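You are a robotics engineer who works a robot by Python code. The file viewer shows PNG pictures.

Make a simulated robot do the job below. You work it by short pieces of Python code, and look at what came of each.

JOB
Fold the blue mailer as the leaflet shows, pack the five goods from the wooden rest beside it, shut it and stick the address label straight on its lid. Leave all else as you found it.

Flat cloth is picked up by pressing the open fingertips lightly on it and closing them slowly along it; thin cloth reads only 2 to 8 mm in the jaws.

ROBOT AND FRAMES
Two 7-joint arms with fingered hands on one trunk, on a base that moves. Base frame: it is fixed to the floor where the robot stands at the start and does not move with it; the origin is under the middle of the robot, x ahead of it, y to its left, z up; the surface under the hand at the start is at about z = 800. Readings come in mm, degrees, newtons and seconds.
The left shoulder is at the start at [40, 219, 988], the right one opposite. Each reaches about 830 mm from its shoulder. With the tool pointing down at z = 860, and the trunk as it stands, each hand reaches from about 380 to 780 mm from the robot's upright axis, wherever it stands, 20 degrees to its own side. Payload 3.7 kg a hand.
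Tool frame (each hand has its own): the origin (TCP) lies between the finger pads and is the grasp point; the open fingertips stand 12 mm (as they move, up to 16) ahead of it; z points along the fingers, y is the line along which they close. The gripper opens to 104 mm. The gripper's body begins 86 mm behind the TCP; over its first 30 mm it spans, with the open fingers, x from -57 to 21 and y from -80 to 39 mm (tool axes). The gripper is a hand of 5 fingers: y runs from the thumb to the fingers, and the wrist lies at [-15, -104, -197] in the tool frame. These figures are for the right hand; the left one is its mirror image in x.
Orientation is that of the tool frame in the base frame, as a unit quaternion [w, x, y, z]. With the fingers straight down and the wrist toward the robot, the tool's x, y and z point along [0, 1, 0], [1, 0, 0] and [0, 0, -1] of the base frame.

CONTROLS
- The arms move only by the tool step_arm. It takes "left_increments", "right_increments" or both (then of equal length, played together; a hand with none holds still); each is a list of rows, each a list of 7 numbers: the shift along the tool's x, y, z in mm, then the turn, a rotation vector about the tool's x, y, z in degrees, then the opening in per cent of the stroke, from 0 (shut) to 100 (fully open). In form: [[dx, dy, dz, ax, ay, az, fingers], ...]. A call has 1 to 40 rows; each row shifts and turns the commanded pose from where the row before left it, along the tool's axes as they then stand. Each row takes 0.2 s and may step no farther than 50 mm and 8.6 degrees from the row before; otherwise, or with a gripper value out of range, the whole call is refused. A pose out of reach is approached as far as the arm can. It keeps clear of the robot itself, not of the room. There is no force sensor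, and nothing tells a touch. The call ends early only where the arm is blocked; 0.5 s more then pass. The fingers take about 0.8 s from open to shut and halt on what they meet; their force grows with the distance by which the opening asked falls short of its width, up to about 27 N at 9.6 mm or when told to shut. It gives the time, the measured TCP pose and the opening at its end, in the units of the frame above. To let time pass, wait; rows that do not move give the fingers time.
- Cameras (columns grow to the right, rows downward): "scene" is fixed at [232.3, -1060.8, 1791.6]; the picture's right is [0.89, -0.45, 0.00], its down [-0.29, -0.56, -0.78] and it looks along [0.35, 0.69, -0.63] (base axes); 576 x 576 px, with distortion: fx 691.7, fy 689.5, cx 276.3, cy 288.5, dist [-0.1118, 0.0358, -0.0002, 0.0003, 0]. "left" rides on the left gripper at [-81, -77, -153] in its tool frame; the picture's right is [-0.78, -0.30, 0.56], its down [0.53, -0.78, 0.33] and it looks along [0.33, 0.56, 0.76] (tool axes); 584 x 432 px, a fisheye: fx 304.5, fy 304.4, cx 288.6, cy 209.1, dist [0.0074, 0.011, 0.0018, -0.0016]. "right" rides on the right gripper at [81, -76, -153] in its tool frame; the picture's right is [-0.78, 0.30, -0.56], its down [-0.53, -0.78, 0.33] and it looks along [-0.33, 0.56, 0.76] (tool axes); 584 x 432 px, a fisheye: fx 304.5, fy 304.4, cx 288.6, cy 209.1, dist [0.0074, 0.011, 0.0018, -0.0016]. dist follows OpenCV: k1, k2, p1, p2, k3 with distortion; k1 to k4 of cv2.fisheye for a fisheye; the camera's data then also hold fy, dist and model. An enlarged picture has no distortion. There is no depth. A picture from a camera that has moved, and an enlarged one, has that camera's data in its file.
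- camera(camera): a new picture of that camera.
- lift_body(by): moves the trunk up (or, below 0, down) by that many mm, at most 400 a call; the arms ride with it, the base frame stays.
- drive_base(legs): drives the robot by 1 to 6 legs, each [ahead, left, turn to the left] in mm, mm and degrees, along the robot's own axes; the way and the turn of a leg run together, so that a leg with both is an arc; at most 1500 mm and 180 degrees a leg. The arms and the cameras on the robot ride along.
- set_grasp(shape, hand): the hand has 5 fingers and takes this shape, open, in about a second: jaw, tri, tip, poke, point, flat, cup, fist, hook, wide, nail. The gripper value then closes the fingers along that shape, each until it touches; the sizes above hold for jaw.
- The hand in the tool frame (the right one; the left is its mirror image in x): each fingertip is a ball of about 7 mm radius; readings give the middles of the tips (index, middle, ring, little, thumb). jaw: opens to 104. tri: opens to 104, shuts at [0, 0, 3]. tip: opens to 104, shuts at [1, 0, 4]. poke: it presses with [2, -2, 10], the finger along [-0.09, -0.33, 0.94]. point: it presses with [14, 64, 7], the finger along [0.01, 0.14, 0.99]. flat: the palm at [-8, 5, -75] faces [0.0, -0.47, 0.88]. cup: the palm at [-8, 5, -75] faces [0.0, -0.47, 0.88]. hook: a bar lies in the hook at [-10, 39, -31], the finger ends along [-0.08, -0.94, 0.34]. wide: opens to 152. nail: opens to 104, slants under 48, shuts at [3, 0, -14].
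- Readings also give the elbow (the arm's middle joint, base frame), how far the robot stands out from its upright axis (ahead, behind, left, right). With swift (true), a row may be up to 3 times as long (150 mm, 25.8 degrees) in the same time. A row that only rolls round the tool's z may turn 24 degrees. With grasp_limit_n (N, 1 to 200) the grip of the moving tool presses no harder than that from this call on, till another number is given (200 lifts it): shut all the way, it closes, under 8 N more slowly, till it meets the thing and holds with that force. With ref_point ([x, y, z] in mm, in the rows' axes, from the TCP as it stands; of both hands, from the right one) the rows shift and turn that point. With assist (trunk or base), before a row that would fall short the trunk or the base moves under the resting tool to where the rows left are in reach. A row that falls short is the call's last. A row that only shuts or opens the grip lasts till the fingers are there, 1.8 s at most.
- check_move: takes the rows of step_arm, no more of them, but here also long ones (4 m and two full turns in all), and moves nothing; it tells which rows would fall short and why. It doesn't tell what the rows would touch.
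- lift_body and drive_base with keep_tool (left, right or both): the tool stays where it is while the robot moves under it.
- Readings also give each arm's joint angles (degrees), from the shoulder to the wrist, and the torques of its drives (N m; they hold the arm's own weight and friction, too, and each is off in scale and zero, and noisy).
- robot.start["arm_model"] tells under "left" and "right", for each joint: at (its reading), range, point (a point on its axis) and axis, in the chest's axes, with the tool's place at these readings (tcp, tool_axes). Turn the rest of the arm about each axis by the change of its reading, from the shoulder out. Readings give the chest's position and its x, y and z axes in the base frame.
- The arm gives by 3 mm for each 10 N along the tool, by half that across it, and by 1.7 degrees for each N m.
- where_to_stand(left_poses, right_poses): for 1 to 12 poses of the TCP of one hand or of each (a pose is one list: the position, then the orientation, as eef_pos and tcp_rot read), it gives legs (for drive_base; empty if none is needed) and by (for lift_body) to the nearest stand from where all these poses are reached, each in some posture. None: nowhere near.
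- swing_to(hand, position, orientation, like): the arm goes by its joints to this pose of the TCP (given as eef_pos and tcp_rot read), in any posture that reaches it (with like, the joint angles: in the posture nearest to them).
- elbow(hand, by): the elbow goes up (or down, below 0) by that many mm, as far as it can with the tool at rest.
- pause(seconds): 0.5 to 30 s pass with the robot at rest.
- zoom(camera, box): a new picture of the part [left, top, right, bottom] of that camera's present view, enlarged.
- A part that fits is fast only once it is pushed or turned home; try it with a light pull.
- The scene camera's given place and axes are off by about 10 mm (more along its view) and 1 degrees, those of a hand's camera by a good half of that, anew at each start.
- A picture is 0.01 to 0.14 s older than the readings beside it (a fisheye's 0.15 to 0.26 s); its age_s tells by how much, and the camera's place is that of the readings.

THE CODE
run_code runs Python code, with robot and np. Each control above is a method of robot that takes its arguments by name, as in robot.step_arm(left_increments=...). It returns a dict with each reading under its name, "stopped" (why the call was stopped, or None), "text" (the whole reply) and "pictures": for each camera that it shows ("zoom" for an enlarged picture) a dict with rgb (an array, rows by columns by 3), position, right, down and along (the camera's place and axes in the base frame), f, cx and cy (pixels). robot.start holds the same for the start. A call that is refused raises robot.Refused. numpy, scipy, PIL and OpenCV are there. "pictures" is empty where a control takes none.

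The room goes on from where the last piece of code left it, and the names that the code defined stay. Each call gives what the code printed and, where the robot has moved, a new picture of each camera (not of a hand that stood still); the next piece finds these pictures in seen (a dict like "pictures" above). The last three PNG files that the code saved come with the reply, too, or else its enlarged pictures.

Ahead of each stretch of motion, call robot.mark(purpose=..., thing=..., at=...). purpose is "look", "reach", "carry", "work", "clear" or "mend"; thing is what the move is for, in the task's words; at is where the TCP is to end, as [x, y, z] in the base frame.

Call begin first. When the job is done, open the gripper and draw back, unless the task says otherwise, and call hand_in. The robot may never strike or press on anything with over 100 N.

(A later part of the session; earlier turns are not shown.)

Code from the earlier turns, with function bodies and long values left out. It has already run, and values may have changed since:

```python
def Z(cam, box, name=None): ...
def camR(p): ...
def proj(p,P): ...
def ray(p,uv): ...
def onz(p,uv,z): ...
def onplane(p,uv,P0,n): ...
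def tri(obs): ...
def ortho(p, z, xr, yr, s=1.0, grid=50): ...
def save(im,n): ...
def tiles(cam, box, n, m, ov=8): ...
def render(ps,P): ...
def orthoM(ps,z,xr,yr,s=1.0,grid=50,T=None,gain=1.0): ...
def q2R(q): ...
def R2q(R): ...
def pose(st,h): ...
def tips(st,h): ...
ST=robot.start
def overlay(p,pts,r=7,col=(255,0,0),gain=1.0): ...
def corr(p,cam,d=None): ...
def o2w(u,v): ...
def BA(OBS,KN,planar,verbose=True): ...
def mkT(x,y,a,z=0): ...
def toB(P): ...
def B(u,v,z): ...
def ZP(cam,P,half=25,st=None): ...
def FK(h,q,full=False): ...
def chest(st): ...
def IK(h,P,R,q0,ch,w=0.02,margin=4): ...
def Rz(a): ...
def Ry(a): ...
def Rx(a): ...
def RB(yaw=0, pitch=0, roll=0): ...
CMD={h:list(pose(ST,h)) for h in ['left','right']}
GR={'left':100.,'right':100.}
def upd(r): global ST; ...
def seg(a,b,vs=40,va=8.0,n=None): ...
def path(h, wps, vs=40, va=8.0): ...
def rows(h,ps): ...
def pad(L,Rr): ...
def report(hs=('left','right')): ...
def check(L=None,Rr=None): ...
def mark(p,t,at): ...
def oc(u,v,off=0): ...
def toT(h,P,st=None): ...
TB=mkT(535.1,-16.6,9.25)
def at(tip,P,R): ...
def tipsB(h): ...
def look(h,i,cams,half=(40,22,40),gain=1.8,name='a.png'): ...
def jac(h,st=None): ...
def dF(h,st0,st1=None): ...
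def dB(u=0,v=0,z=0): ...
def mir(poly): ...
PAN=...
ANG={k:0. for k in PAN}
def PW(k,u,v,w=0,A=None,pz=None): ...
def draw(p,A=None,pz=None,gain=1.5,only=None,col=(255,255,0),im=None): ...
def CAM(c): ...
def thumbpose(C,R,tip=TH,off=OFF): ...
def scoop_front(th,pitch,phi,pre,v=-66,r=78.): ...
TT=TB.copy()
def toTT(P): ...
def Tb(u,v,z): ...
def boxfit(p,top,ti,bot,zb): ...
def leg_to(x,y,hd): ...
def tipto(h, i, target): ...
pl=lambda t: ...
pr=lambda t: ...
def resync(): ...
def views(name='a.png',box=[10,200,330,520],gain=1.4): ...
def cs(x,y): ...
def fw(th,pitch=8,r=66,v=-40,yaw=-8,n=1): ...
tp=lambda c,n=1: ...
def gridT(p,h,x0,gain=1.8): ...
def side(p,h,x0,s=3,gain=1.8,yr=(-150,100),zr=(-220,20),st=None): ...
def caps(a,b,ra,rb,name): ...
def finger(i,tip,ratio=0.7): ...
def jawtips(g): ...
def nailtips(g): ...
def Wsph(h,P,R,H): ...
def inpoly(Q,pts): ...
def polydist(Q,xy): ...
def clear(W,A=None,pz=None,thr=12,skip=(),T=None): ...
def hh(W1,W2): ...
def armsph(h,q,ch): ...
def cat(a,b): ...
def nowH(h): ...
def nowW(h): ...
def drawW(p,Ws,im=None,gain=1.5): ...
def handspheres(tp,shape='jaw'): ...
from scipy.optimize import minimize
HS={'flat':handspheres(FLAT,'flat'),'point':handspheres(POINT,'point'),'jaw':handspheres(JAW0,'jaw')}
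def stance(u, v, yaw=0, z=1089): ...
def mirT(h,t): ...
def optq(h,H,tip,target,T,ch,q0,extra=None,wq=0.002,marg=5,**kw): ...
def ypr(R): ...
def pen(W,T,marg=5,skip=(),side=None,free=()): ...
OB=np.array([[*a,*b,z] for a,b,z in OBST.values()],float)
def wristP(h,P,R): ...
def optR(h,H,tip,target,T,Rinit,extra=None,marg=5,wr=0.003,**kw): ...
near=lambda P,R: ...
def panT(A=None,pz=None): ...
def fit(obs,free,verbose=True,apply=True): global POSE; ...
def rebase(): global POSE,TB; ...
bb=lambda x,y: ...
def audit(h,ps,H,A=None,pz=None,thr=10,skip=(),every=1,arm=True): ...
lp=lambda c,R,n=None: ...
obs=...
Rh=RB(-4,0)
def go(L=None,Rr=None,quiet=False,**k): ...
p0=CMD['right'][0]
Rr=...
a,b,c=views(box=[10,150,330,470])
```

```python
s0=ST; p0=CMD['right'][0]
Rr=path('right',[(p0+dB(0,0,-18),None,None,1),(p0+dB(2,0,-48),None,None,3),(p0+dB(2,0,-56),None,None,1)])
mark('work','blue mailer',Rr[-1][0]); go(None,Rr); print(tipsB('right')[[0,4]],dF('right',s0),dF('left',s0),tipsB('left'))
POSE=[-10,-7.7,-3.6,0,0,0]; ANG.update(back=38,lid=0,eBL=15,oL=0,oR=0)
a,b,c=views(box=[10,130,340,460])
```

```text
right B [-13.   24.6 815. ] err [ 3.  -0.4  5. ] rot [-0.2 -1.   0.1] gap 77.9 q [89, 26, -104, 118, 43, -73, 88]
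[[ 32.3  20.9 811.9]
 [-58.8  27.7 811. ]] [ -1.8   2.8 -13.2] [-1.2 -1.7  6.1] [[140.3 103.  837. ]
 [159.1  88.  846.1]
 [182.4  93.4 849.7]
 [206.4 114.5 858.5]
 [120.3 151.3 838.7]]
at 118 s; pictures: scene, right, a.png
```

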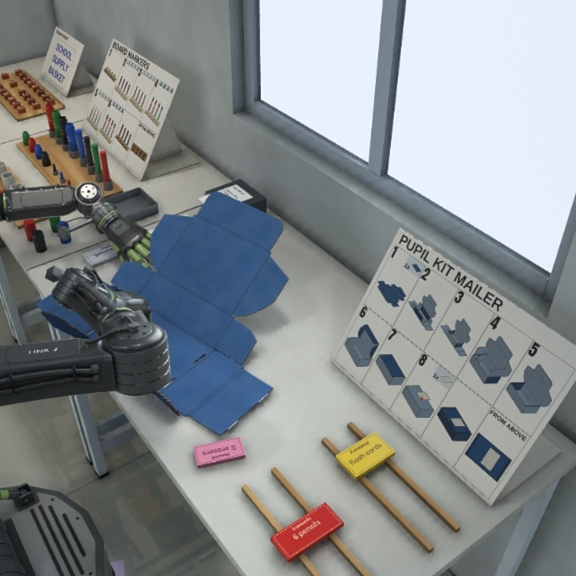

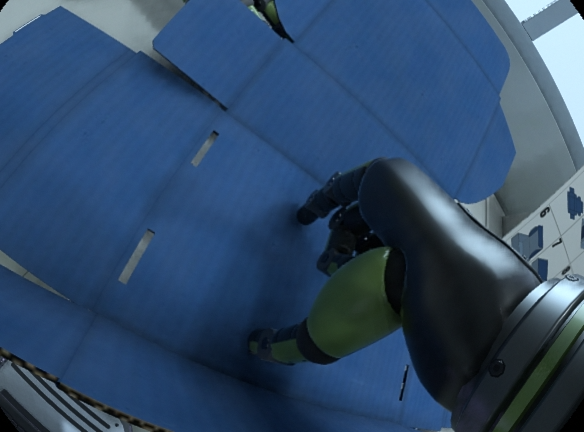

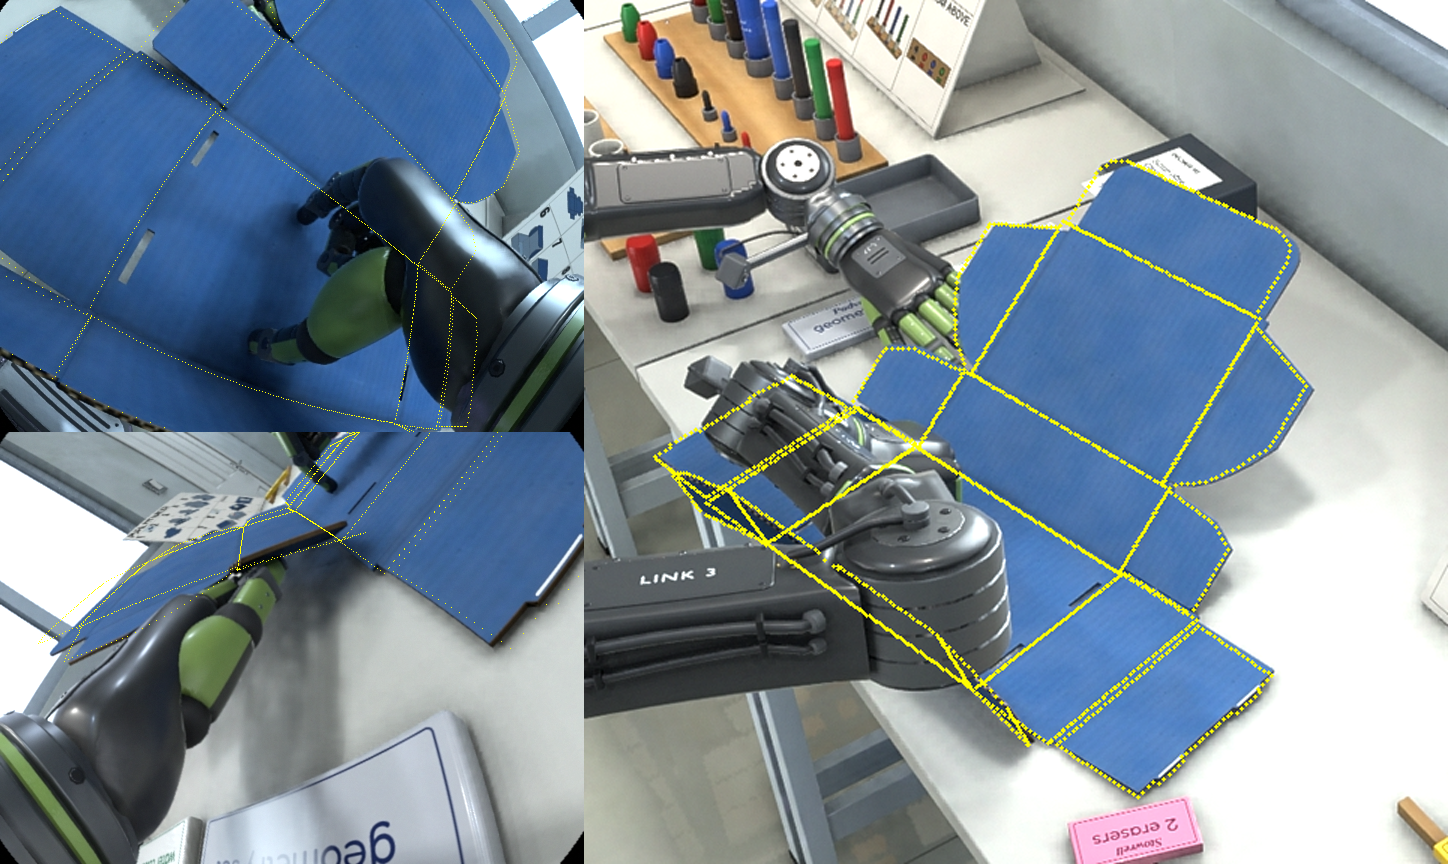

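```python
def cs(x,y,s=1.5): return ((x-584)/s,y/s)
obs=[(c,cs(1273,673),'iR',(73.6,-285.5)),(c,cs(1139,796),'iR',(-73.6,-285.5)),(c,cs(1313,389),'fR',(282.5,-182)),(c,cs(990,226),'fL',(282.5,182)),(c,cs(1085,595),'floor',(42,-117.4)),
 (a,(204,148),'floor',(42,117.4)),(a,(137,256),'floor',(-42,117.4)),(a,(404,383),'floor',(-42,-117.4)),(b,bb(492,642),'iL',(73.6,285.5)),(a,(292,42),'lid',(158,116)),(a,(152,45),'eBL',(84,194)),(c,cs(1231,549),'eBR',(140,-196))]
fit(obs,['u','v','yaw','z','pitch','roll','back','lid','oL','eBL'])
POSE[3:]=[0,0,0]; ANG['oL']=0; rebase()
print(tipsB('left'),tipsB('right')[[0,4]],ST['left_fingertips'])
for th in (90,100,110,115,120,125): print(th,clear(nowW('right'),dict(ANG,back=th,lid=0),thr=15,skip=('floor','table')))
FLAT=np.array([[11.5,93,-21],[-11.7,105.5,-20.4],[-31.1,97.5,-24.6],[-54.3,73.6,-33.5],[39.6,56.4,-46.7]]); HS['flat']=handspheres(FLAT,'flat')
def Rv(k): return TB[:3,:3]@Ry(-k)@TB[:3,:3].T     # turn with the back wall by k degrees
def sweep_pose(th,lag,beta,gam,r=64,v=103):
    Rb=RB(-90-beta,41.5-gam,0); R=Rv(th-lag)@Rb; A=dict(ANG,back=th,lid=0)
    return at(mirT('left',FLAT[0]),PW('back',79.5+r,v,-8,A),R),R
print(ypr(CMD['left'][1]))
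q=np.array(ST['left_joint angles'])
for th,lag,beta,gam in ((40,20,10,15),(52,22,12,15),(65,22,14,15),(78,22,16,16),(90,22,18,17),(102,24,20,18),(113,26,22,19),(124,28,22,20),(135,30,22,20)):
    P,R=sweep_pose(th,lag,beta,gam); q,e=IK('left',P,R,q,chest(ST)); W=cat(Wsph('left',P,R,HS['flat']),armsph('left',q,chest(ST)))
    print(th,round(e),np.round(q).astype(int).tolist(),clear(W,dict(ANG,back=th,lid=0,eBL=0),thr=12),hh(W,nowW('right')))
```

```text
{'u': -10.0, 'v': -11.1, 'yaw': -4.0, 'z': 3.9, 'pitch': 0.3, 'roll': -0.0, 'back': 37.7, 'lid': -2.0, 'oL': -0.1, 'eBL': 28.9} res [2.3 0.6 1.3 7.  0.4 0.5 0.6 0.6 0.5 1.9 0.1 0.2]
[[142.1 124.2 837. ]
 [161.8 110.5 846.1]
 [184.7 117.5 849.7]
 [207.2 140.3 858.5]
 [118.8 171.  838.7]] [[ 40.   34.8 811.9]
 [-51.4  35.3 811. ]] [[-12.3, 93.0, -19.7], [10.4, 104.9, -18.2], [32.6, 95.5, -20.3], [54.1, 74.2, -33.9], [-39.2, 56.4, -45.7]]
90 []
100 []
110 [('back', 'index1', 12.7), ('lid', 'middle1', 11.2)]
115 [('back', 'index1', 6.4), ('lid', 'middle1', 1.1)]
120 [('back', 'index1', -0.3), ('lid', 'middle1', -9.0)]
125 [('back', 'index1', -7.2), ('lid', 'palm', -15.3), ('tuck', 'wrist6', -8.0)]
[-96, 25, 14]
40 0 [54, 43, -57, 69, 122, -57, -97] [('back', 'index2', -4.3), ('eBL', 'thumb1', -9.7), ('lid', 'middle2', -3.1), ('fL', 'middle1', -9.5)] (98.8, 'indexT', 'index2')
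52 0 [53, 46, -56, 77, 119, -52, -100] [('back', 'index2', -3.9), ('eBL', 'thumb1', -9.5), ('lid', 'middle2', -2.1), ('fL', 'middle1', -8.4)] (92.5, 'indexT', 'index2')
65 0 [52, 51, -56, 87, 113, -45, -103] [('back', 'index2', -3.7), ('eBL', 'thumb2', -9.3), ('lid', 'middle2', -2.0), ('fL', 'middle1', -8.4)] (83.9, 'indexT', 'index1')
78 0 [51, 55, -57, 98, 102, -37, -102] [('back', 'index2', -3.8), ('eBL', 'thumb2', -9.4), ('lid', 'middle2', -2.4), ('fL', 'middle1', -9.4)] (72.8, 'middleT', 'index1')
90 0 [50, 59, -58, 108, 87, -30, -95] [('back', 'index2', -3.9), ('eBL', 'thumb2', -9.4), ('lid', 'middle2', -2.9), ('fL', 'middle1', -9.8)] (59.4, 'middleT', 'index1')
102 0 [44, 61, -54, 117, 66, -28, -85] [('back', 'index2', -3.6), ('eBL', 'thumb2', -9.3), ('lid', 'middle2', -2.1), ('fL', 'middle1', -10.0)] (46.3, 'middleT', 'index1')
113 0 [35, 60, -47, 124, 46, -29, -78] [('back', 'index2', -3.4), ('eBL', 'thumb2', -9.4), ('lid', 'middle2', -1.3), ('fL', 'middle1', -9.4)] (35.6, 'middleT', 'index1')
124 0 [23, 57, -39, 129, 28, -29, -75] [('back', 'index2', -3.3), ('eBL', 'thumb1', -9.4), ('lid', 'middle2', -0.7), ('fL', 'middle1', -9.1)] (28.3, 'middleT', 'index1')
135 0 [12, 54, -34, 132, 15, -25, -77] [('back', 'index2', -3.0), ('eBL', 'thumb1', -9.0), ('lid', 'middle2', 0.5), ('fL', 'middle1', -7.0)] (22.8, 'ringT', 'palm')
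at 118 s; pictures: none, as the robot has not moved
```

```python
q=np.array(ST['left_joint angles'])
SW=((42,20,10,13),(53,18,14,7),(65,15,18,1),(78,12,21,-5),(90,10,23,-10),(101,9,24,-13),(112,9,24,-14),(124,9,24,-14),(136,9,24,-14))
for th,lag,beta,gam in SW:
    P,R=sweep_pose(th,lag,beta,gam); q,e=IK('left',P,R,q,chest(ST)); W=cat(Wsph('left',P,R,HS['flat']),armsph('left',q,chest(ST)))
    print(th,round(e),np.round(q).astype(int).tolist(),toB(wristP('left',P,R)).round(),clear(W,dict(ANG,back=th,lid=0,eBL=0),thr=14),hh(W,nowW('right')))
```

```text
42 0 [52, 43, -56, 69, 124, -57, -101] [175. 352. 921.] [('back', 'index2', -3.6), ('eBL', 'thumb2', -9.2), ('lid', 'middle2', -2.5), ('fL', 'middle1', -7.8)] (97.9, 'indexT', 'index2')
53 0 [51, 42, -52, 68, 125, -59, -114] [178. 351. 926.] [('back', 'index2', -1.4), ('eBL', 'thumbT', -5.8), ('lid', 'middle2', -1.7), ('fL', 'middle1', -3.0)] (91.9, 'indexT', 'index2')
65 0 [52, 41, -50, 70, 124, -61, -127] [178. 346. 942.] [('back', 'indexT', -0.0), ('eBL', 'thumbT', 0.4), ('lid', 'middleT', -2.5), ('fL', 'middle2', -1.2)] (82.5, 'middleT', 'index1')
78 0 [52, 42, -48, 75, 121, -61, -137] [169. 339. 962.] [('back', 'middleT', -1.7), ('eBL', 'index2', 2.2), ('lid', 'middleT', -4.6), ('fL', 'middle2', -0.7)] (67.9, 'middleT', 'index1')
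90 0 [51, 44, -47, 81, 118, -59, -144] [153. 332. 982.] [('back', 'middleT', -2.7), ('eBL', 'index2', 3.5), ('lid', 'middleT', -6.1), ('fL', 'middle2', 0.1)] (53.9, 'middleT', 'index1')
101 0 [50, 47, -47, 89, 114, -56, -148] [129. 328. 997.] [('back', 'middleT', -3.0), ('eBL', 'index2', 4.2), ('lid', 'middleT', -6.9), ('fL', 'middle2', 0.6)] (42.1, 'middleT', 'index1')
112 0 [47, 50, -46, 99, 109, -49, -151] [  95.  327. 1003.] [('back', 'middleT', -3.0), ('eBL', 'index2', 4.5), ('lid', 'middleT', -7.0), ('fL', 'middle2', 0.9)] (33.3, 'middleT', 'index1')
124 0 [43, 54, -46, 109, 101, -41, -153] [  53.  327. 1002.] [('back', 'middleT', -3.0), ('eBL', 'index2', 4.5), ('lid', 'middleT', -7.0), ('fL', 'middle2', 0.9)] (24.6, 'ringT', 'palm')
136 0 [38, 58, -46, 118, 90, -32, -154] [ 12. 327. 992.] [('back', 'middleT', -3.0), ('eBL', 'index2', 4.5), ('lid', 'middleT', -7.0), ('fL', 'middle2', 0.9)] (25.8, 'ringT', 'palm')
at 118 s; pictures: none, as the robot has not moved
```

```python
def sweep_pose(th,lag,beta,gam,r=66,v=92):
    R=Rv(th-lag)@RB(-90-beta,41.5-gam,0); A=dict(ANG,back=th,lid=0)
    return at(mirT('left',FLAT[1]),PW('back',79.5+r,v,-8.5,A),R),R
print([toB(PW('back',80,0)), (np.linalg.inv(panT()['back'])@np.r_[tips(ST,'left')[1],1])[:3]])
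SW=((42,20,8,13,86,102),(52,18,12,8,78,96),(63,15,16,2,73,93),(75,13,19,-4,70,92),(88,12,21,-8,68,92),(100,12,22,-11,67,92),(112,12,22,-12,66,92),(124,12,22,-12,64,92),(136,12,22,-12,62,92))
wl=[sweep_pose(*s)+(100,2) for s in SW]
L=path('left',wl[:5])
p0,R_=CMD['right']; Rr=path('right',[(p0+dB(0,0,-2.5),TB[:3,:3]@Ry(1.2)@TB[:3,:3].T@R_,None,1)])
check(None,None) if False else None
check(path('left',wl),None)
mark('work','blue mailer',wl[-1][0]); go(L,Rr); print(dF('right',s0),tipsB('left')[:2])
ANG.update(back=86,eBL=10,lid=0)
a,b,c=views(box=[10,130,340,460])
```

```text
[array([ 79.9,   0. , 801.7]), array([172. , 110.5, -14.9])]
every row is in reach
left fingertips at the last pose, as now bent (base frame): [[463.0, 103.0, 840.0], [454.0, 81.0, 851.0], [448.0, 78.0, 873.0], [434.0, 87.0, 902.0], [459.0, 156.0, 840.0]]
left B [184.2 144.4 856.7] err [ 1.2 -1.3  2.4] rot [-0.5 -0.   0.8] gap 96.0 q [48, 43, -45, 78, 120, -58, -146]
right B [ -8.2  35.6 813.7] err [ 0.3 -0.   6.2] rot [ 0.2 -1.2 -0.1] gap 76.0 q [89, 25, -105, 118, 44, -72, 88]
[  2.1   1.1 -14.2] [[ 91.4 107.1 850.6]
 [ 94.9  87.7 872.3]]
at 120 s; pictures: scene, left, a.png
```

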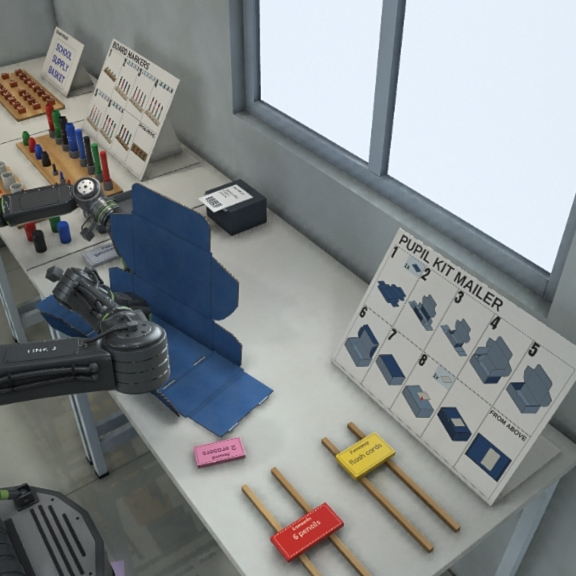

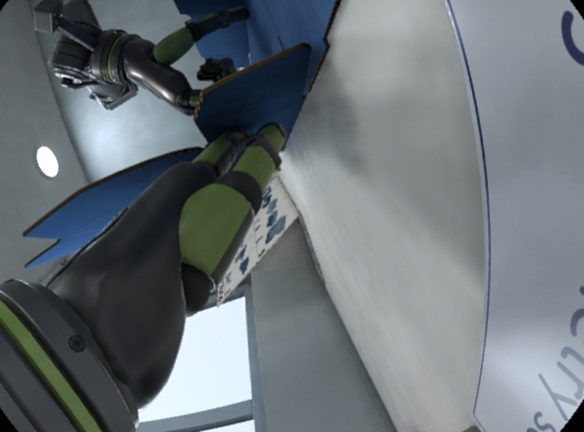

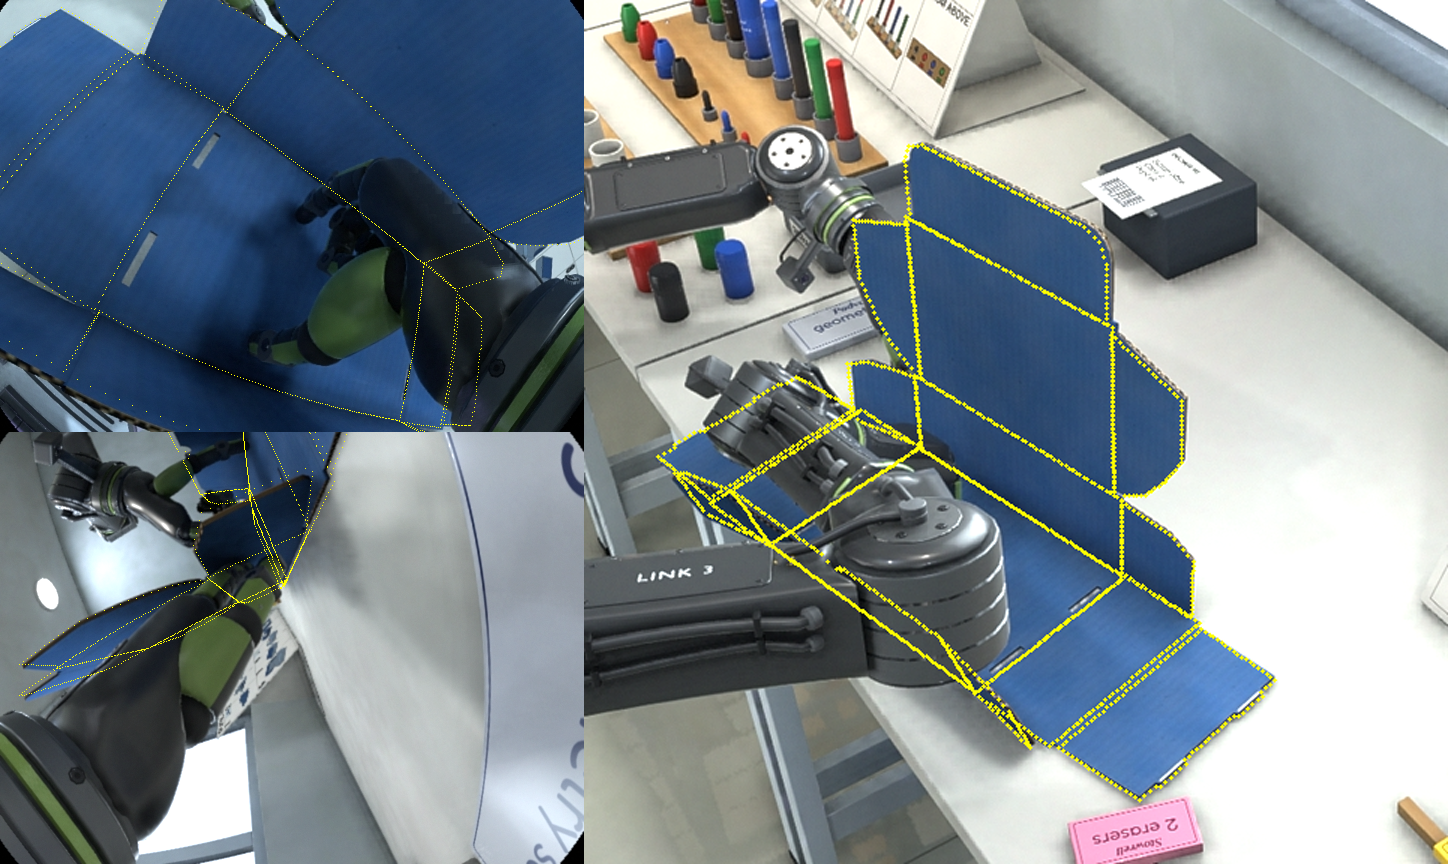

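```python
print(toB(b['position']),clear(nowW('left'),thr=30,skip=PAN))
L=path('left',wl[5:7]); go(L,None); print(dF('right',s0),tipsB('left')[:2])
ANG.update(back=110,eBL=5,lid=0)
a,b,c=views(box=[10,130,340,460]); print(clear(nowW('right'),thr=20))
```

```text
[130.4 329.2 853.1] [('geometry', 'cam', 17.7), ('table', 'cam', 28.9)]
left B [159.2 140.2 892.4] err [2.2 0.8 3.4] rot [-0.8 -0.2  0.8] gap 96.0 q [44, 49, -43, 94, 113, -49, -156]
[  0.3  -0.1 -14.5] [[ 71.9 109.3 852.2]
 [ 67.4  92.  867.4]]
[('floor', 'indexT', 0.6), ('back', 'index1', 14.8), ('lid', 'middle1', 11.3), ('table', 'indexT', 2.6)]
at 122 s; pictures: scene, left, a.png
```

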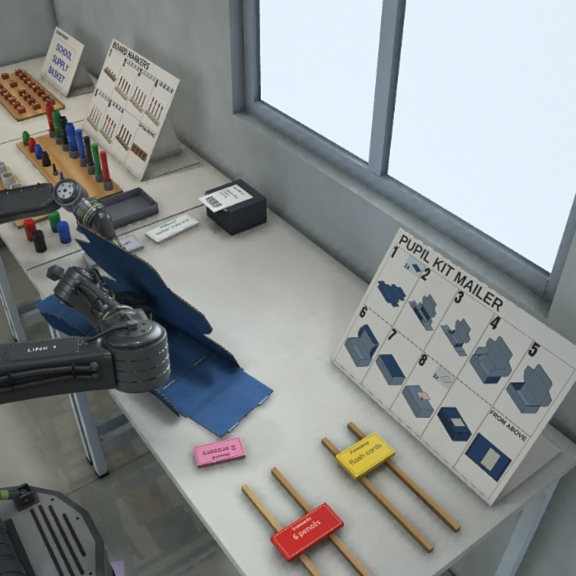

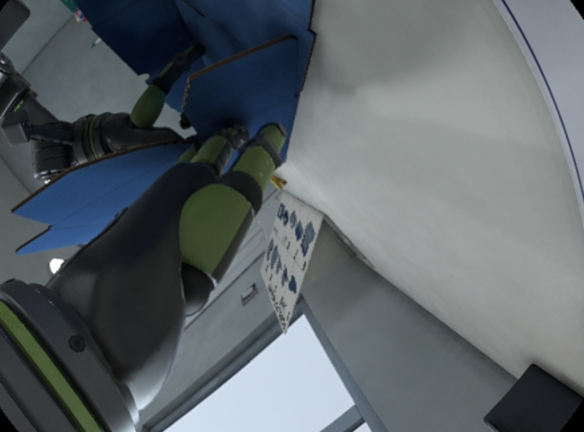

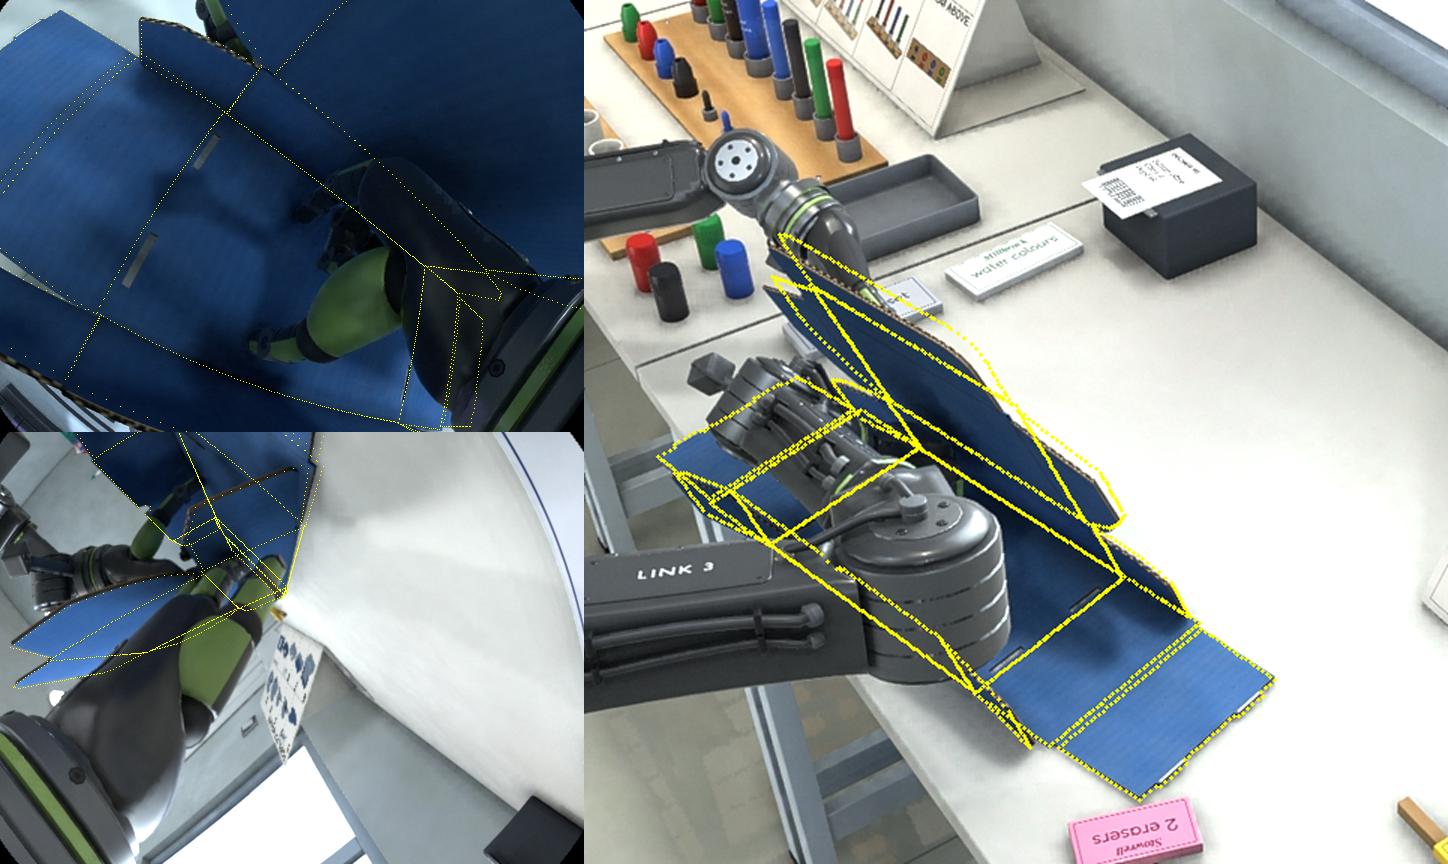

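```python
p0,R_=CMD['right']; Rh=RB(0,0)
Rr=path('right',[(p0+dB(-2,0,14),Rh,None,1),(p0+dB(-14,-4,45),None,65,1),(B(-45,20,882),None,60,1),(B(-92,10,890),None,60,2)])
audit('right',Rr,lambda g:handspheres(nailtips(g),'nail'),dict(ANG,back=113),thr=12,skip=('floor','table'))
print(clear(Wsph('right',*Rr[-1][:2],handspheres(nailtips(60),'nail')),dict(ANG,back=129),thr=20))
mark('clear','blue mailer',Rr[-1][0]); go(None,Rr)
a,b,c=views(box=[10,130,340,460])
```

```text
0 ik 0 [90, 25, -105, 118, 45, -72, 88] [('back', 'index1', -0.8), ('lid', 'index1', 0.7)]
1 ik 0 [93, 27, -102, 122, 49, -75, 87] [('front', 'thumb1', 4.3), ('back', 'index2', 9.6), ('lid', 'index1', -1.8)]
2 ik 0 [97, 31, -100, 128, 53, -77, 87] [('front', 'thumb2', 11.1), ('lid', 'index1', 7.6)]
3 ik 0 [98, 33, -100, 133, 53, -79, 90] []
4 ik 0 [98, 36, -100, 138, 54, -81, 92] []
[('lid', 'middle1', -8.1), ('tuck', 'palm', -7.0)]
right B [-91.9  11.2 887.5] err [ 0.1  1.2 -2.5] rot [-0.1  0.1  0.1] gap 63.2 q [98, 35, -99, 138, 53, -82, 92]
at 123 s; pictures: scene, right, left, a.png
```

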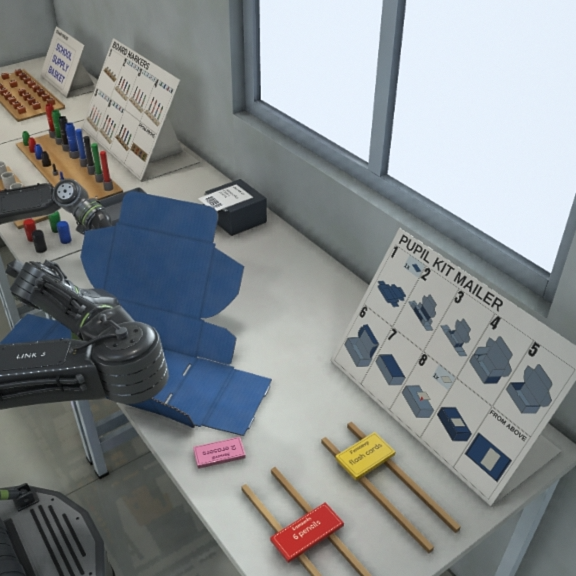

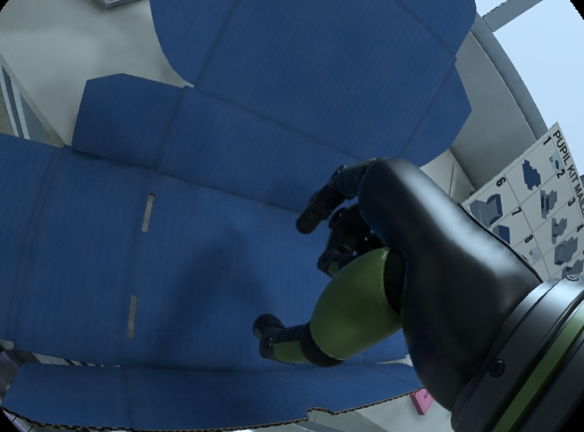

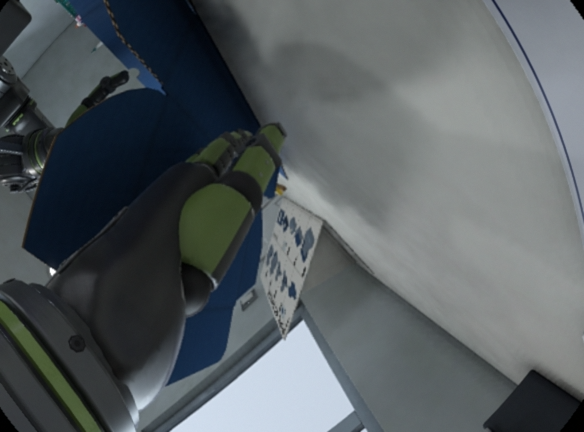

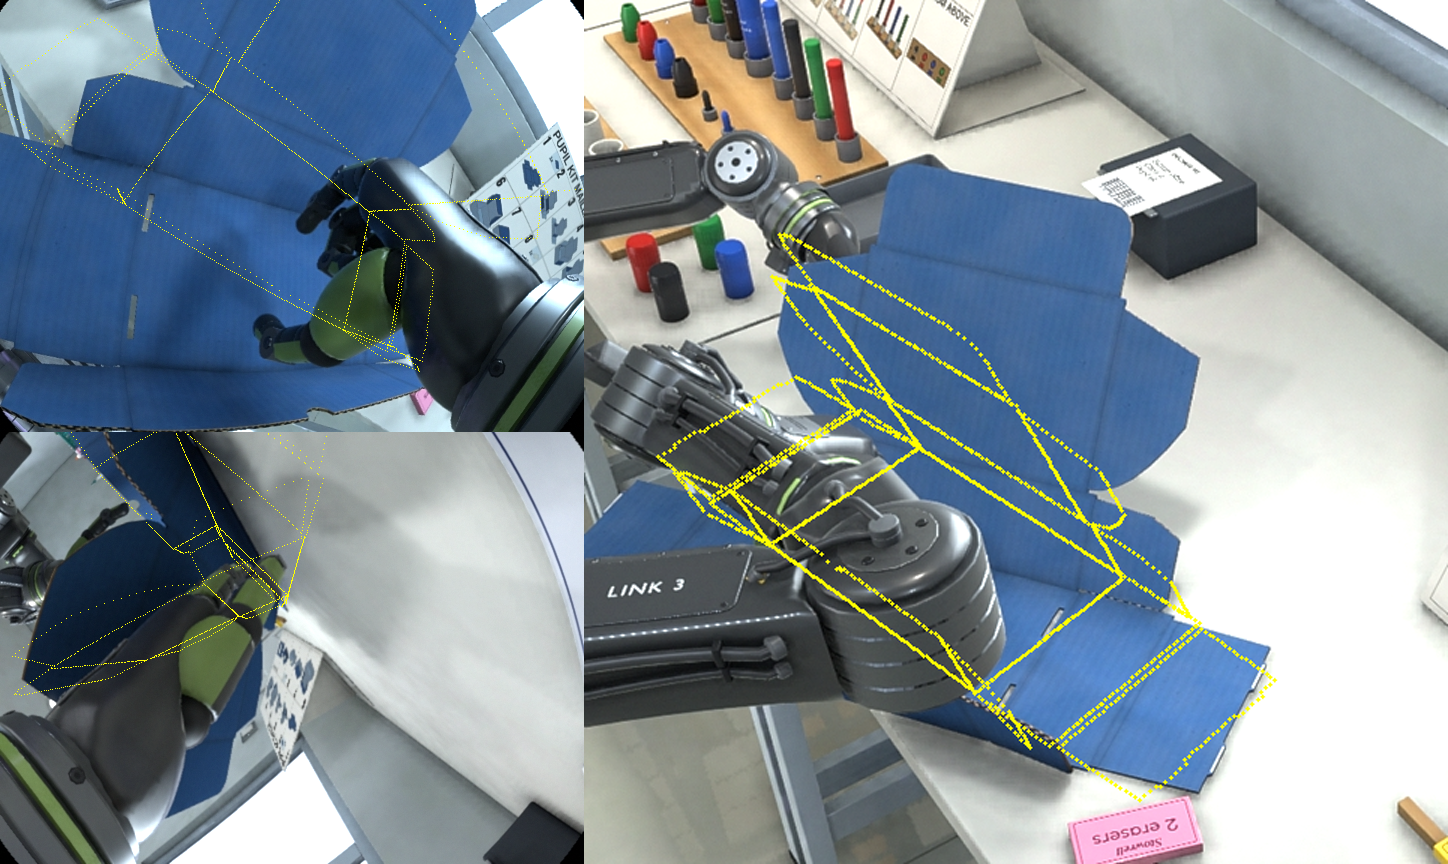

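```python
POSE=[-45,0,22,0,0,0]; ANG.update(back=58,lid=0,eBL=5)
obs=[(c,cs(1270,647),'iR',(73.6,-285.5)),(c,cs(1199,793),'iR',(-73.6,-285.5)),(c,cs(1199,357),'fR',(282.5,-182)),(c,cs(789,263),'fL',(282.5,182)),(c,cs(1053,625),'floor',(42,-117.4)),
 (a,(148,213),'floor',(42,117.4)),(a,(133,317),'floor',(-42,117.4)),(a,(192,87),'lid',(158,116)),(a,(86,80),'eBL',(140,196)),(c,cs(1180,541),'eBR',(140,-196)),(a,(308,410),'front',(-158,11)),(a,(335,413),'front',(-158,-11))]
fit(obs,['u','v','yaw','back','lid','eBL','front']); rebase()
print(toTT(TB[:3,3]),np.degrees(np.arctan2(TB[1,0],TB[0,0]))-9.25)
a,b,c=views(box=[0,130,340,470]); print(tipsB('left'),tipsB('right')[[0,4]],clear(nowW('left')),clear(nowW('right')))
def com():
    T=panT(); m=0; s=0
    for k,v in PAN.items():
        Q=np.array(v[3]); x,y=Q.T; x1,y1=np.roll(x,-1),np.roll(y,-1); cr=x*y1-x1*y; Ar=cr.sum()/2; cx=((x+x1)*cr).sum()/(6*Ar); cy=((y+y1)*cr).sum()/(6*Ar)
        s=s+abs(Ar)*(T[k][:3,:3]@[cx,cy,0]+T[k][:3,3]); m+=abs(Ar)
    return s/m
print('CoM table',toTT(com())); print([toTT(PW('floor',u,v)).round() for u,v in((-80,123),(-80,-123),(80,123),(80,-123))])
```

```text
{'u': -72.7, 'v': -22.7, 'yaw': 20.3, 'back': 56.8, 'lid': -2.8, 'eBL': 2.8, 'front': 74.0} res [2.8 1.9 0.4 2.1 1.3 1.4 1.3 1.7 1.5 0.5 3.  2.9]
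[-148.2  -27.8    0. ] 34.37311384447592
[[180.2  73.9 848.5]
 [165.6  60.5 862.6]
 [170.6  57.9 887.8]
 [178.   68.1 919.9]
 [215.3 112.1 840.6]] [[ 28.3  25.3 890.8]
 [-41.9  51.1 889.6]] [('lid', 'little2', 5.9)] []
CoM table [-100.5    4.9  857.1]
[array([-284.,   29.,  801.]), array([-145., -174.,  801.]), array([-152.,  119.,  801.]), array([-13., -84., 801.])]
at 123 s; pictures: a.png
```

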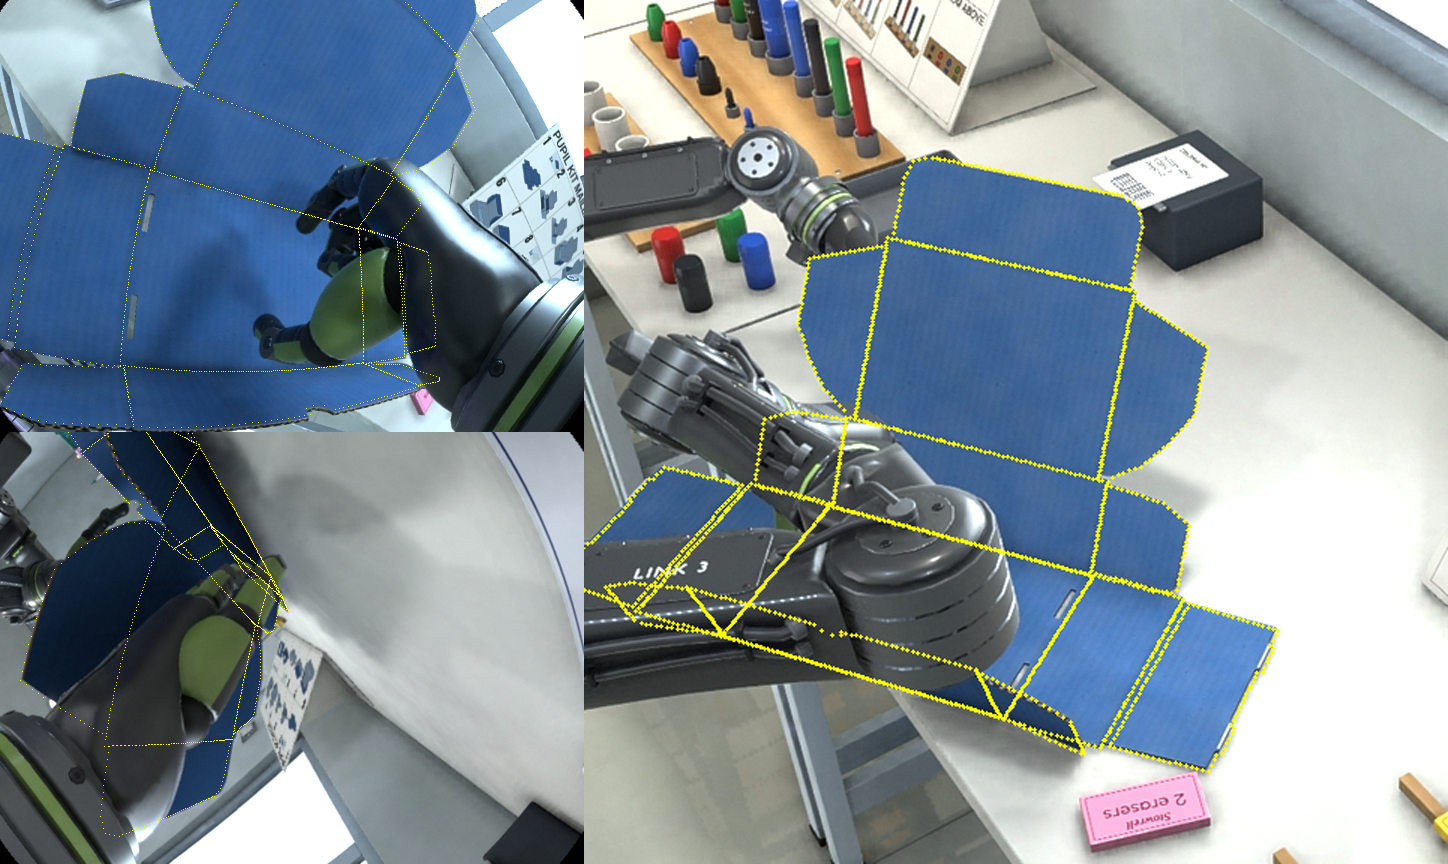

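```python
JH=lambda g:handspheres(jawtips(g),'jaw')
TN=TT@mkT(-85,15,20)      # where the box is to lie
TB0=TB.copy(); TB=TN
ch=(Tb(-608,26,1089),Rz(7.1))
print('robot in new frame',toB(ch[0]))
q=np.array(ST['right_joint angles'])
for pitch,fr in((16,74),(25,65),(0,90)):
    A=dict(ANG,front=fr,back=145,lid=0); P=PW('front',-79.5-40,-5,0,A); R=RB(0,pitch); qq,e=IK('right',P,R,q,ch)
    print(pitch,round(e),np.round(qq).astype(int).tolist(),clear(Wsph('right',P,R,JH(2)),A,thr=15))
q=np.array(ST['left_joint angles'])
SW=((50,18,10,8,68,75),(62,15,14,2,68,70),(75,13,17,-4,68,70),(88,12,19,-8,68,70),(100,14,20,-11,67,70),(112,17,20,-12,67,70),(124,21,20,-13,66,70),(135,25,20,-14,66,70),(145,30,20,-15,66,70))
for s in SW:
    P,R=sweep_pose(*s); q,e=IK('left',P,R,q,ch); W=cat(Wsph('left',P,R,HS['flat']),armsph('left',q,ch))
    print(s[0],round(e),np.round(q).astype(int).tolist(),clear(W,dict(ANG,back=s[0],lid=0,eBL=0),thr=14))
TB=TB0
P=PW('front',-79.5-40,-5); print('grasp',IK('right',P,RB(0,16),ST['right_joint angles'],ch))
```

```text
robot in new frame [-487.7  189.2 1089. ]
16 0 [87, 35, -107, 128, 22, -69, 90] [('front', 'thumb2', -1.3), ('lid', 'palm', -16.0), ('tuck', 'palm', -12.4)]
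25 0 [83, 37, -110, 132, 4, -72, 96] [('front', 'thumb2', -1.3), ('lid', 'middle1', -5.7), ('tuck', 'palm', -3.5)]
0 0 [92, 31, -103, 117, 50, -66, 76] [('front', 'thumb2', -1.3), ('lid', 'thumb0', -16.1), ('tuck', 'thumb0', -8.3)]
50 0 [51, 38, -47, 55, 125, -59, -117] [('back', 'middle2', -3.4), ('eBL', 'palm', -12.2), ('lid', 'middle2', -2.3), ('fL', 'middle1', -1.4), ('table', 'cam', 11.6)]
62 0 [52, 36, -45, 53, 124, -62, -132] [('back', 'middleT', 0.5), ('eBL', 'palm', -0.6), ('lid', 'middle2', 1.4), ('fL', 'middle2', 1.8), ('table', 'cam', 3.1)]
75 0 [53, 36, -43, 54, 123, -64, -145] [('back', 'middleT', 0.5), ('eBL', 'middle1', 7.7), ('lid', 'middle2', 3.8), ('fL', 'middle2', 6.2), ('geometry', 'cam', 2.9), ('table', 'cam', 6.3)]
88 0 [52, 38, -42, 61, 121, -62, -152] [('back', 'middleT', 0.5), ('eBL', 'middle1', 11.4), ('lid', 'middle3', 4.7), ('fL', 'middle2', 9.1), ('geometry', 'cam', 8.6)]
100 0 [51, 40, -42, 67, 118, -60, -157] [('back', 'middleT', 0.5), ('eBL', 'index2', 13.7), ('lid', 'middle3', 5.9), ('fL', 'middle2', 11.8)]
112 0 [48, 43, -41, 76, 116, -55, -160] [('back', 'middleT', 0.5), ('eBL', 'index2', 13.8), ('lid', 'middle3', 6.2), ('fL', 'middle2', 13.1)]
124 0 [45, 45, -40, 83, 113, -51, -163] [('back', 'middleT', 0.5), ('eBL', 'thumbT', 12.1), ('lid', 'middle3', 7.1)]
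135 0 [42, 47, -40, 89, 111, -47, -166] [('back', 'middleT', 0.5), ('eBL', 'thumbT', 10.2), ('lid', 'middleT', 7.1)]
145 0 [38, 46, -36, 92, 106, -47, -168] [('back', 'indexT', -0.4), ('eBL', 'thumbT', 7.4), ('lid', 'middleT', 7.1)]
grasp (array([  86.8,   57.7, -109.3,  138.6,   20.7,  -48. ,   72.5]), 0.0136873784081677)
at 123 s; pictures: none, as the robot has not moved
```

```python
TB=TN
q=np.array(ST['left_joint angles'])
SW=((48,24,22,2,68,72),(60,26,26,-4,68,72),(73,26,28,-9,68,72),(86,26,28,-13,68,72),(99,27,27,-16,67,72),(112,29,26,-18,67,72),(124,32,25,-20,66,72),(135,36,24,-21,66,72),(145,40,23,-22,66,72))
for s in SW:
    P,R=sweep_pose(*s); q,e=IK('left',P,R,q,ch); W=cat(Wsph('left',P,R,HS['flat']),armsph('left',q,ch))
    print(s[0],round(e),np.round(q).astype(int).tolist(),clear(W,dict(ANG,back=s[0],lid=0,eBL=0),thr=18))
TB=TB0
```

```text
48 13 [68, 19, -44, 8, 118, -88, -131] [('back', 'indexT', 0.1), ('eBL', 'thumbT', -0.8), ('lid', 'middle2', 2.9), ('fL', 'middle2', 5.2), ('geometry', 'cam', 6.5), ('table', 'thumb0', 15.9)]
60 17 [69, 18, -43, 8, 116, -90, -140] [('back', 'middleT', 0.5), ('eBL', 'thumbT', 5.1), ('lid', 'middle3', 4.8), ('fL', 'middle2', 10.8), ('geometry', 'cam', 4.3), ('table', 'cam', 15.8)]
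73 11 [71, 18, -42, 8, 113, -91, -149] [('back', 'middleT', 0.5), ('eBL', 'thumbT', 10.0), ('lid', 'middle3', 5.3), ('fL', 'middle2', 14.2), ('geometry', 'cam', 11.0)]
86 0 [68, 22, -41, 22, 113, -89, -152] [('back', 'middleT', 0.5), ('eBL', 'thumbT', 12.8), ('lid', 'middleT', 5.5), ('fL', 'middle2', 16.4)]
99 0 [60, 28, -39, 43, 112, -81, -152] [('back', 'middleT', 0.5), ('eBL', 'thumbT', 13.8), ('lid', 'middleT', 6.3)]
112 0 [55, 33, -38, 58, 111, -75, -154] [('back', 'middleT', 0.5), ('eBL', 'thumbT', 13.3), ('lid', 'middleT', 6.3)]
124 0 [51, 35, -36, 66, 109, -71, -157] [('back', 'indexT', -0.1), ('eBL', 'thumbT', 11.9), ('lid', 'middleT', 7.1)]
135 0 [48, 37, -36, 73, 108, -67, -160] [('back', 'indexT', -1.7), ('eBL', 'thumbT', 9.1), ('lid', 'middleT', 7.1)]
145 0 [45, 39, -35, 78, 106, -64, -163] [('back', 'indexT', -3.3), ('eBL', 'thumbT', 5.9), ('lid', 'middleT', 7.1), ('oL', 'thumbT', 16.4)]
at 123 s; pictures: none, as the robot has not moved
```

```python
TB=TN
SW=((48,38,20,0,68,75),(60,40,24,-6,68,75),(73,40,26,-11,68,75),(86,38,26,-15,68,75),(99,38,25,-18,67,75),(112,38,24,-20,67,75),(124,38,23,-21,66,75),(135,40,22,-22,66,75),(145,42,21,-22,66,75))
for stn in ((-585,45,-6),):
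    ch=(Tb(stn[0],stn[1],1089),Rz(stn[2])); q=np.array(ST['left_joint angles'])
    for s in SW:
        P,R=sweep_pose(*s); q,e=IK('left',P,R,q,ch); W=cat(Wsph('left',P,R,HS['flat']),armsph('left',q,ch))
        print(s[0],round(e),np.round(q).astype(int).tolist(),clear(W,dict(ANG,back=s[0],lid=0,eBL=0),thr=18))
    for pitch in(16,28):
        qq,e=IK('right',PW('front',-79.5-40,-5),RB(0,pitch),ST['right_joint angles'],ch); print('R',pitch,round(e),np.round(qq).astype(int).tolist())
TB=TB0
print('grasp',IK('right',PW('front',-79.5-40,-5),RB(0,16),ST['right_joint angles'],ch))
```

```text
48 0 [44, 46, -42, 45, 138, -80, -111] [('back', 'indexT', -4.7), ('eBL', 'thumbT', -7.9), ('lid', 'middle3', 4.9), ('fL', 'middle2', 8.2), ('geometry', 'wrist', -3.2), ('tray', 'wrist6', -2.0), ('caps', 'forearm', -1.3), ('table', 'thumb0', 2.4)]
60 0 [48, 43, -42, 39, 136, -86, -121] [('back', 'indexT', -4.1), ('eBL', 'thumbT', -2.1), ('lid', 'middleT', 5.5), ('fL', 'middle2', 13.1), ('geometry', 'cam', -13.3), ('tray', 'wrist6', 5.0), ('caps', 'forearm', 9.6), ('table', 'cam', -2.7)]
73 0 [48, 44, -41, 43, 134, -85, -130] [('back', 'indexT', -3.3), ('eBL', 'thumbT', 2.4), ('lid', 'middleT', 5.5), ('fL', 'middle2', 16.1), ('geometry', 'cam', -13.8), ('table', 'cam', -2.6)]
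86 0 [46, 47, -39, 53, 133, -80, -137] [('back', 'indexT', -2.4), ('eBL', 'thumbT', 5.9), ('lid', 'middleT', 5.5), ('fL', 'middle2', 17.7), ('geometry', 'cam', -8.9), ('table', 'cam', 3.2)]
99 0 [42, 50, -36, 63, 131, -74, -144] [('back', 'indexT', -2.4), ('eBL', 'thumbT', 6.8), ('lid', 'middleT', 6.3), ('geometry', 'cam', -3.8), ('table', 'cam', 8.3)]
112 0 [38, 54, -34, 73, 129, -68, -150] [('back', 'indexT', -2.5), ('eBL', 'thumbT', 7.1), ('lid', 'middleT', 6.3), ('geometry', 'cam', 5.9), ('table', 'cam', 18.0)]
124 0 [34, 58, -32, 83, 126, -60, -155] [('back', 'indexT', -2.6), ('eBL', 'thumbT', 6.9), ('lid', 'middleT', 7.1), ('geometry', 'cam', 15.1)]
135 0 [30, 60, -30, 90, 124, -55, -160] [('back', 'indexT', -3.5), ('eBL', 'thumbT', 5.2), ('lid', 'middleT', 7.1), ('oL', 'thumbT', 16.8)]
145 0 [25, 62, -28, 96, 122, -49, -164] [('floor', 'thumbT', 16.4), ('back', 'indexT', -4.4), ('eBL', 'thumbT', 3.0), ('lid', 'middleT', 7.1), ('oL', 'thumbT', 13.0), ('table', 'thumbT', 15.0)]
R 16 0 [87, 25, -106, 124, 23, -63, 85]
R 28 0 [81, 28, -109, 128, 1, -65, 93]
grasp (array([  88.1,   46.6, -109. ,  133.1,   26. ,  -41.7,   66.5]), 0.012503941126510145)
at 123 s; pictures: none, as the robot has not moved
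```

```python
TB=TN
def obsd(W):
    c,r,n=W; X=(c-TT[:3,3])@TT[:3,:3]
    g=np.stack([np.maximum(OB[:,0,None]-X[:,0],X[:,0]-OB[:,1,None]),np.maximum(OB[:,2,None]-X[:,1],X[:,1]-OB[:,3,None]),X[:,2]-OB[:,4,None]],-1)
    return (np.linalg.norm(np.maximum(0,g),axis=-1)-r).min()
stn=(-580,50,-6); ch=(Tb(stn[0],stn[1],1089),Rz(stn[2])); q=np.array(ST['left_joint angles']); x=np.array([15,15,10.]); SW=[]
for th in (48,60,73,86,99,112,124,135,145):
    A=dict(ANG,back=th,lid=0,eBL=max(0,(85-th)/2.5),fL=max(0,(85-th)/5)); T=panT(A); x0=x.copy()
    def cost(x):
        P,R=sweep_pose(th,*x,67,80); W=Wsph('left',P,R,HS['flat']); qq,e=IK('left',P,R,q,ch,margin=12)
        return pen(W,T,1,free=('middleT','indexT','middle3'))*0.3+max(0,18-obsd(W))**2*3+e*e+0.01*((x-x0)**2).sum()+0.05*max(0,30-qq[3])**2
    s=minimize(cost,x,method='Nelder-Mead',options={'initial_simplex':np.r_[[x],x+np.eye(3)*8],'xatol':1,'fatol':0.3,'maxfev':70}); x=s.x
    SW.append((th,*np.round(x).tolist(),67,80)); P,R=sweep_pose(*SW[-1]); q,e=IK('left',P,R,q,ch); W=cat(Wsph('left',P,R,HS['flat']),armsph('left',q,ch))
    print(SW[-1],round(s.fun),round(e),np.round(q).astype(int).tolist(),clear(W,dict(ANG,back=th,lid=0,eBL=0),thr=16))
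TB=TB0
```

```text
(48, 19.0, 22.0, 5.0, 67, 80) 1 0 [43, 55, -44, 63, 132, -66, -117] [('back', 'middleT', 0.5), ('eBL', 'thumbT', -0.9), ('lid', 'middle2', 1.2), ('fL', 'middle2', 1.5)]
(60, 19.0, 23.0, 5.0, 67, 80) 0 0 [41, 60, -43, 74, 128, -58, -120] [('back', 'middleT', 0.5), ('eBL', 'thumbT', -0.5), ('lid', 'middle2', 1.3), ('fL', 'middle2', 1.7)]
(73, 19.0, 23.0, 5.0, 67, 80) 0 0 [37, 66, -41, 87, 125, -47, -123] [('back', 'middleT', 0.5), ('eBL', 'thumbT', -0.5), ('lid', 'middle2', 1.3), ('fL', 'middle2', 1.7)]
(86, 19.0, 23.0, 3.0, 67, 80) 0 0 [32, 70, -39, 95, 123, -38, -130] [('back', 'middleT', 0.5), ('eBL', 'thumbT', 1.2), ('lid', 'middle2', 2.2), ('fL', 'middle2', 2.9)]
(99, 18.0, 22.0, 3.0, 67, 80) 0 0 [26, 76, -38, 106, 119, -24, -136] [('back', 'middleT', 0.5), ('eBL', 'thumbT', 1.3), ('lid', 'middle2', 2.0), ('fL', 'middle2', 2.5)]
(112, 18.0, 22.0, 3.0, 67, 80) 0 0 [24, 80, -42, 115, 109, -10, -136] [('back', 'middleT', 0.5), ('eBL', 'thumbT', 1.3), ('lid', 'middle2', 2.0), ('fL', 'middle2', 2.5)]
(124, 18.0, 24.0, 2.0, 67, 80) 0 0 [-1, 74, -14, 122, 69, -15, -113] [('back', 'middleT', 0.5), ('eBL', 'thumbT', 3.0), ('lid', 'middle2', 2.4), ('fL', 'middle2', 3.5)]
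(135, 18.0, 24.0, 2.0, 67, 80) 0 0 [-12, 64, -3, 127, 53, -17, -115] [('back', 'middleT', 0.5), ('eBL', 'thumbT', 3.0), ('lid', 'middle2', 2.4), ('fL', 'middle2', 3.5)]
(145, 18.0, 24.0, 2.0, 67, 80) 0 0 [-17, 57, 0, 129, 42, -16, -121] [('back', 'middleT', 0.5), ('eBL', 'thumbT', 3.0), ('lid', 'middle2', 2.4), ('fL', 'middle2', 3.5)]
at 123 s; pictures: none, as the robot has not moved
```

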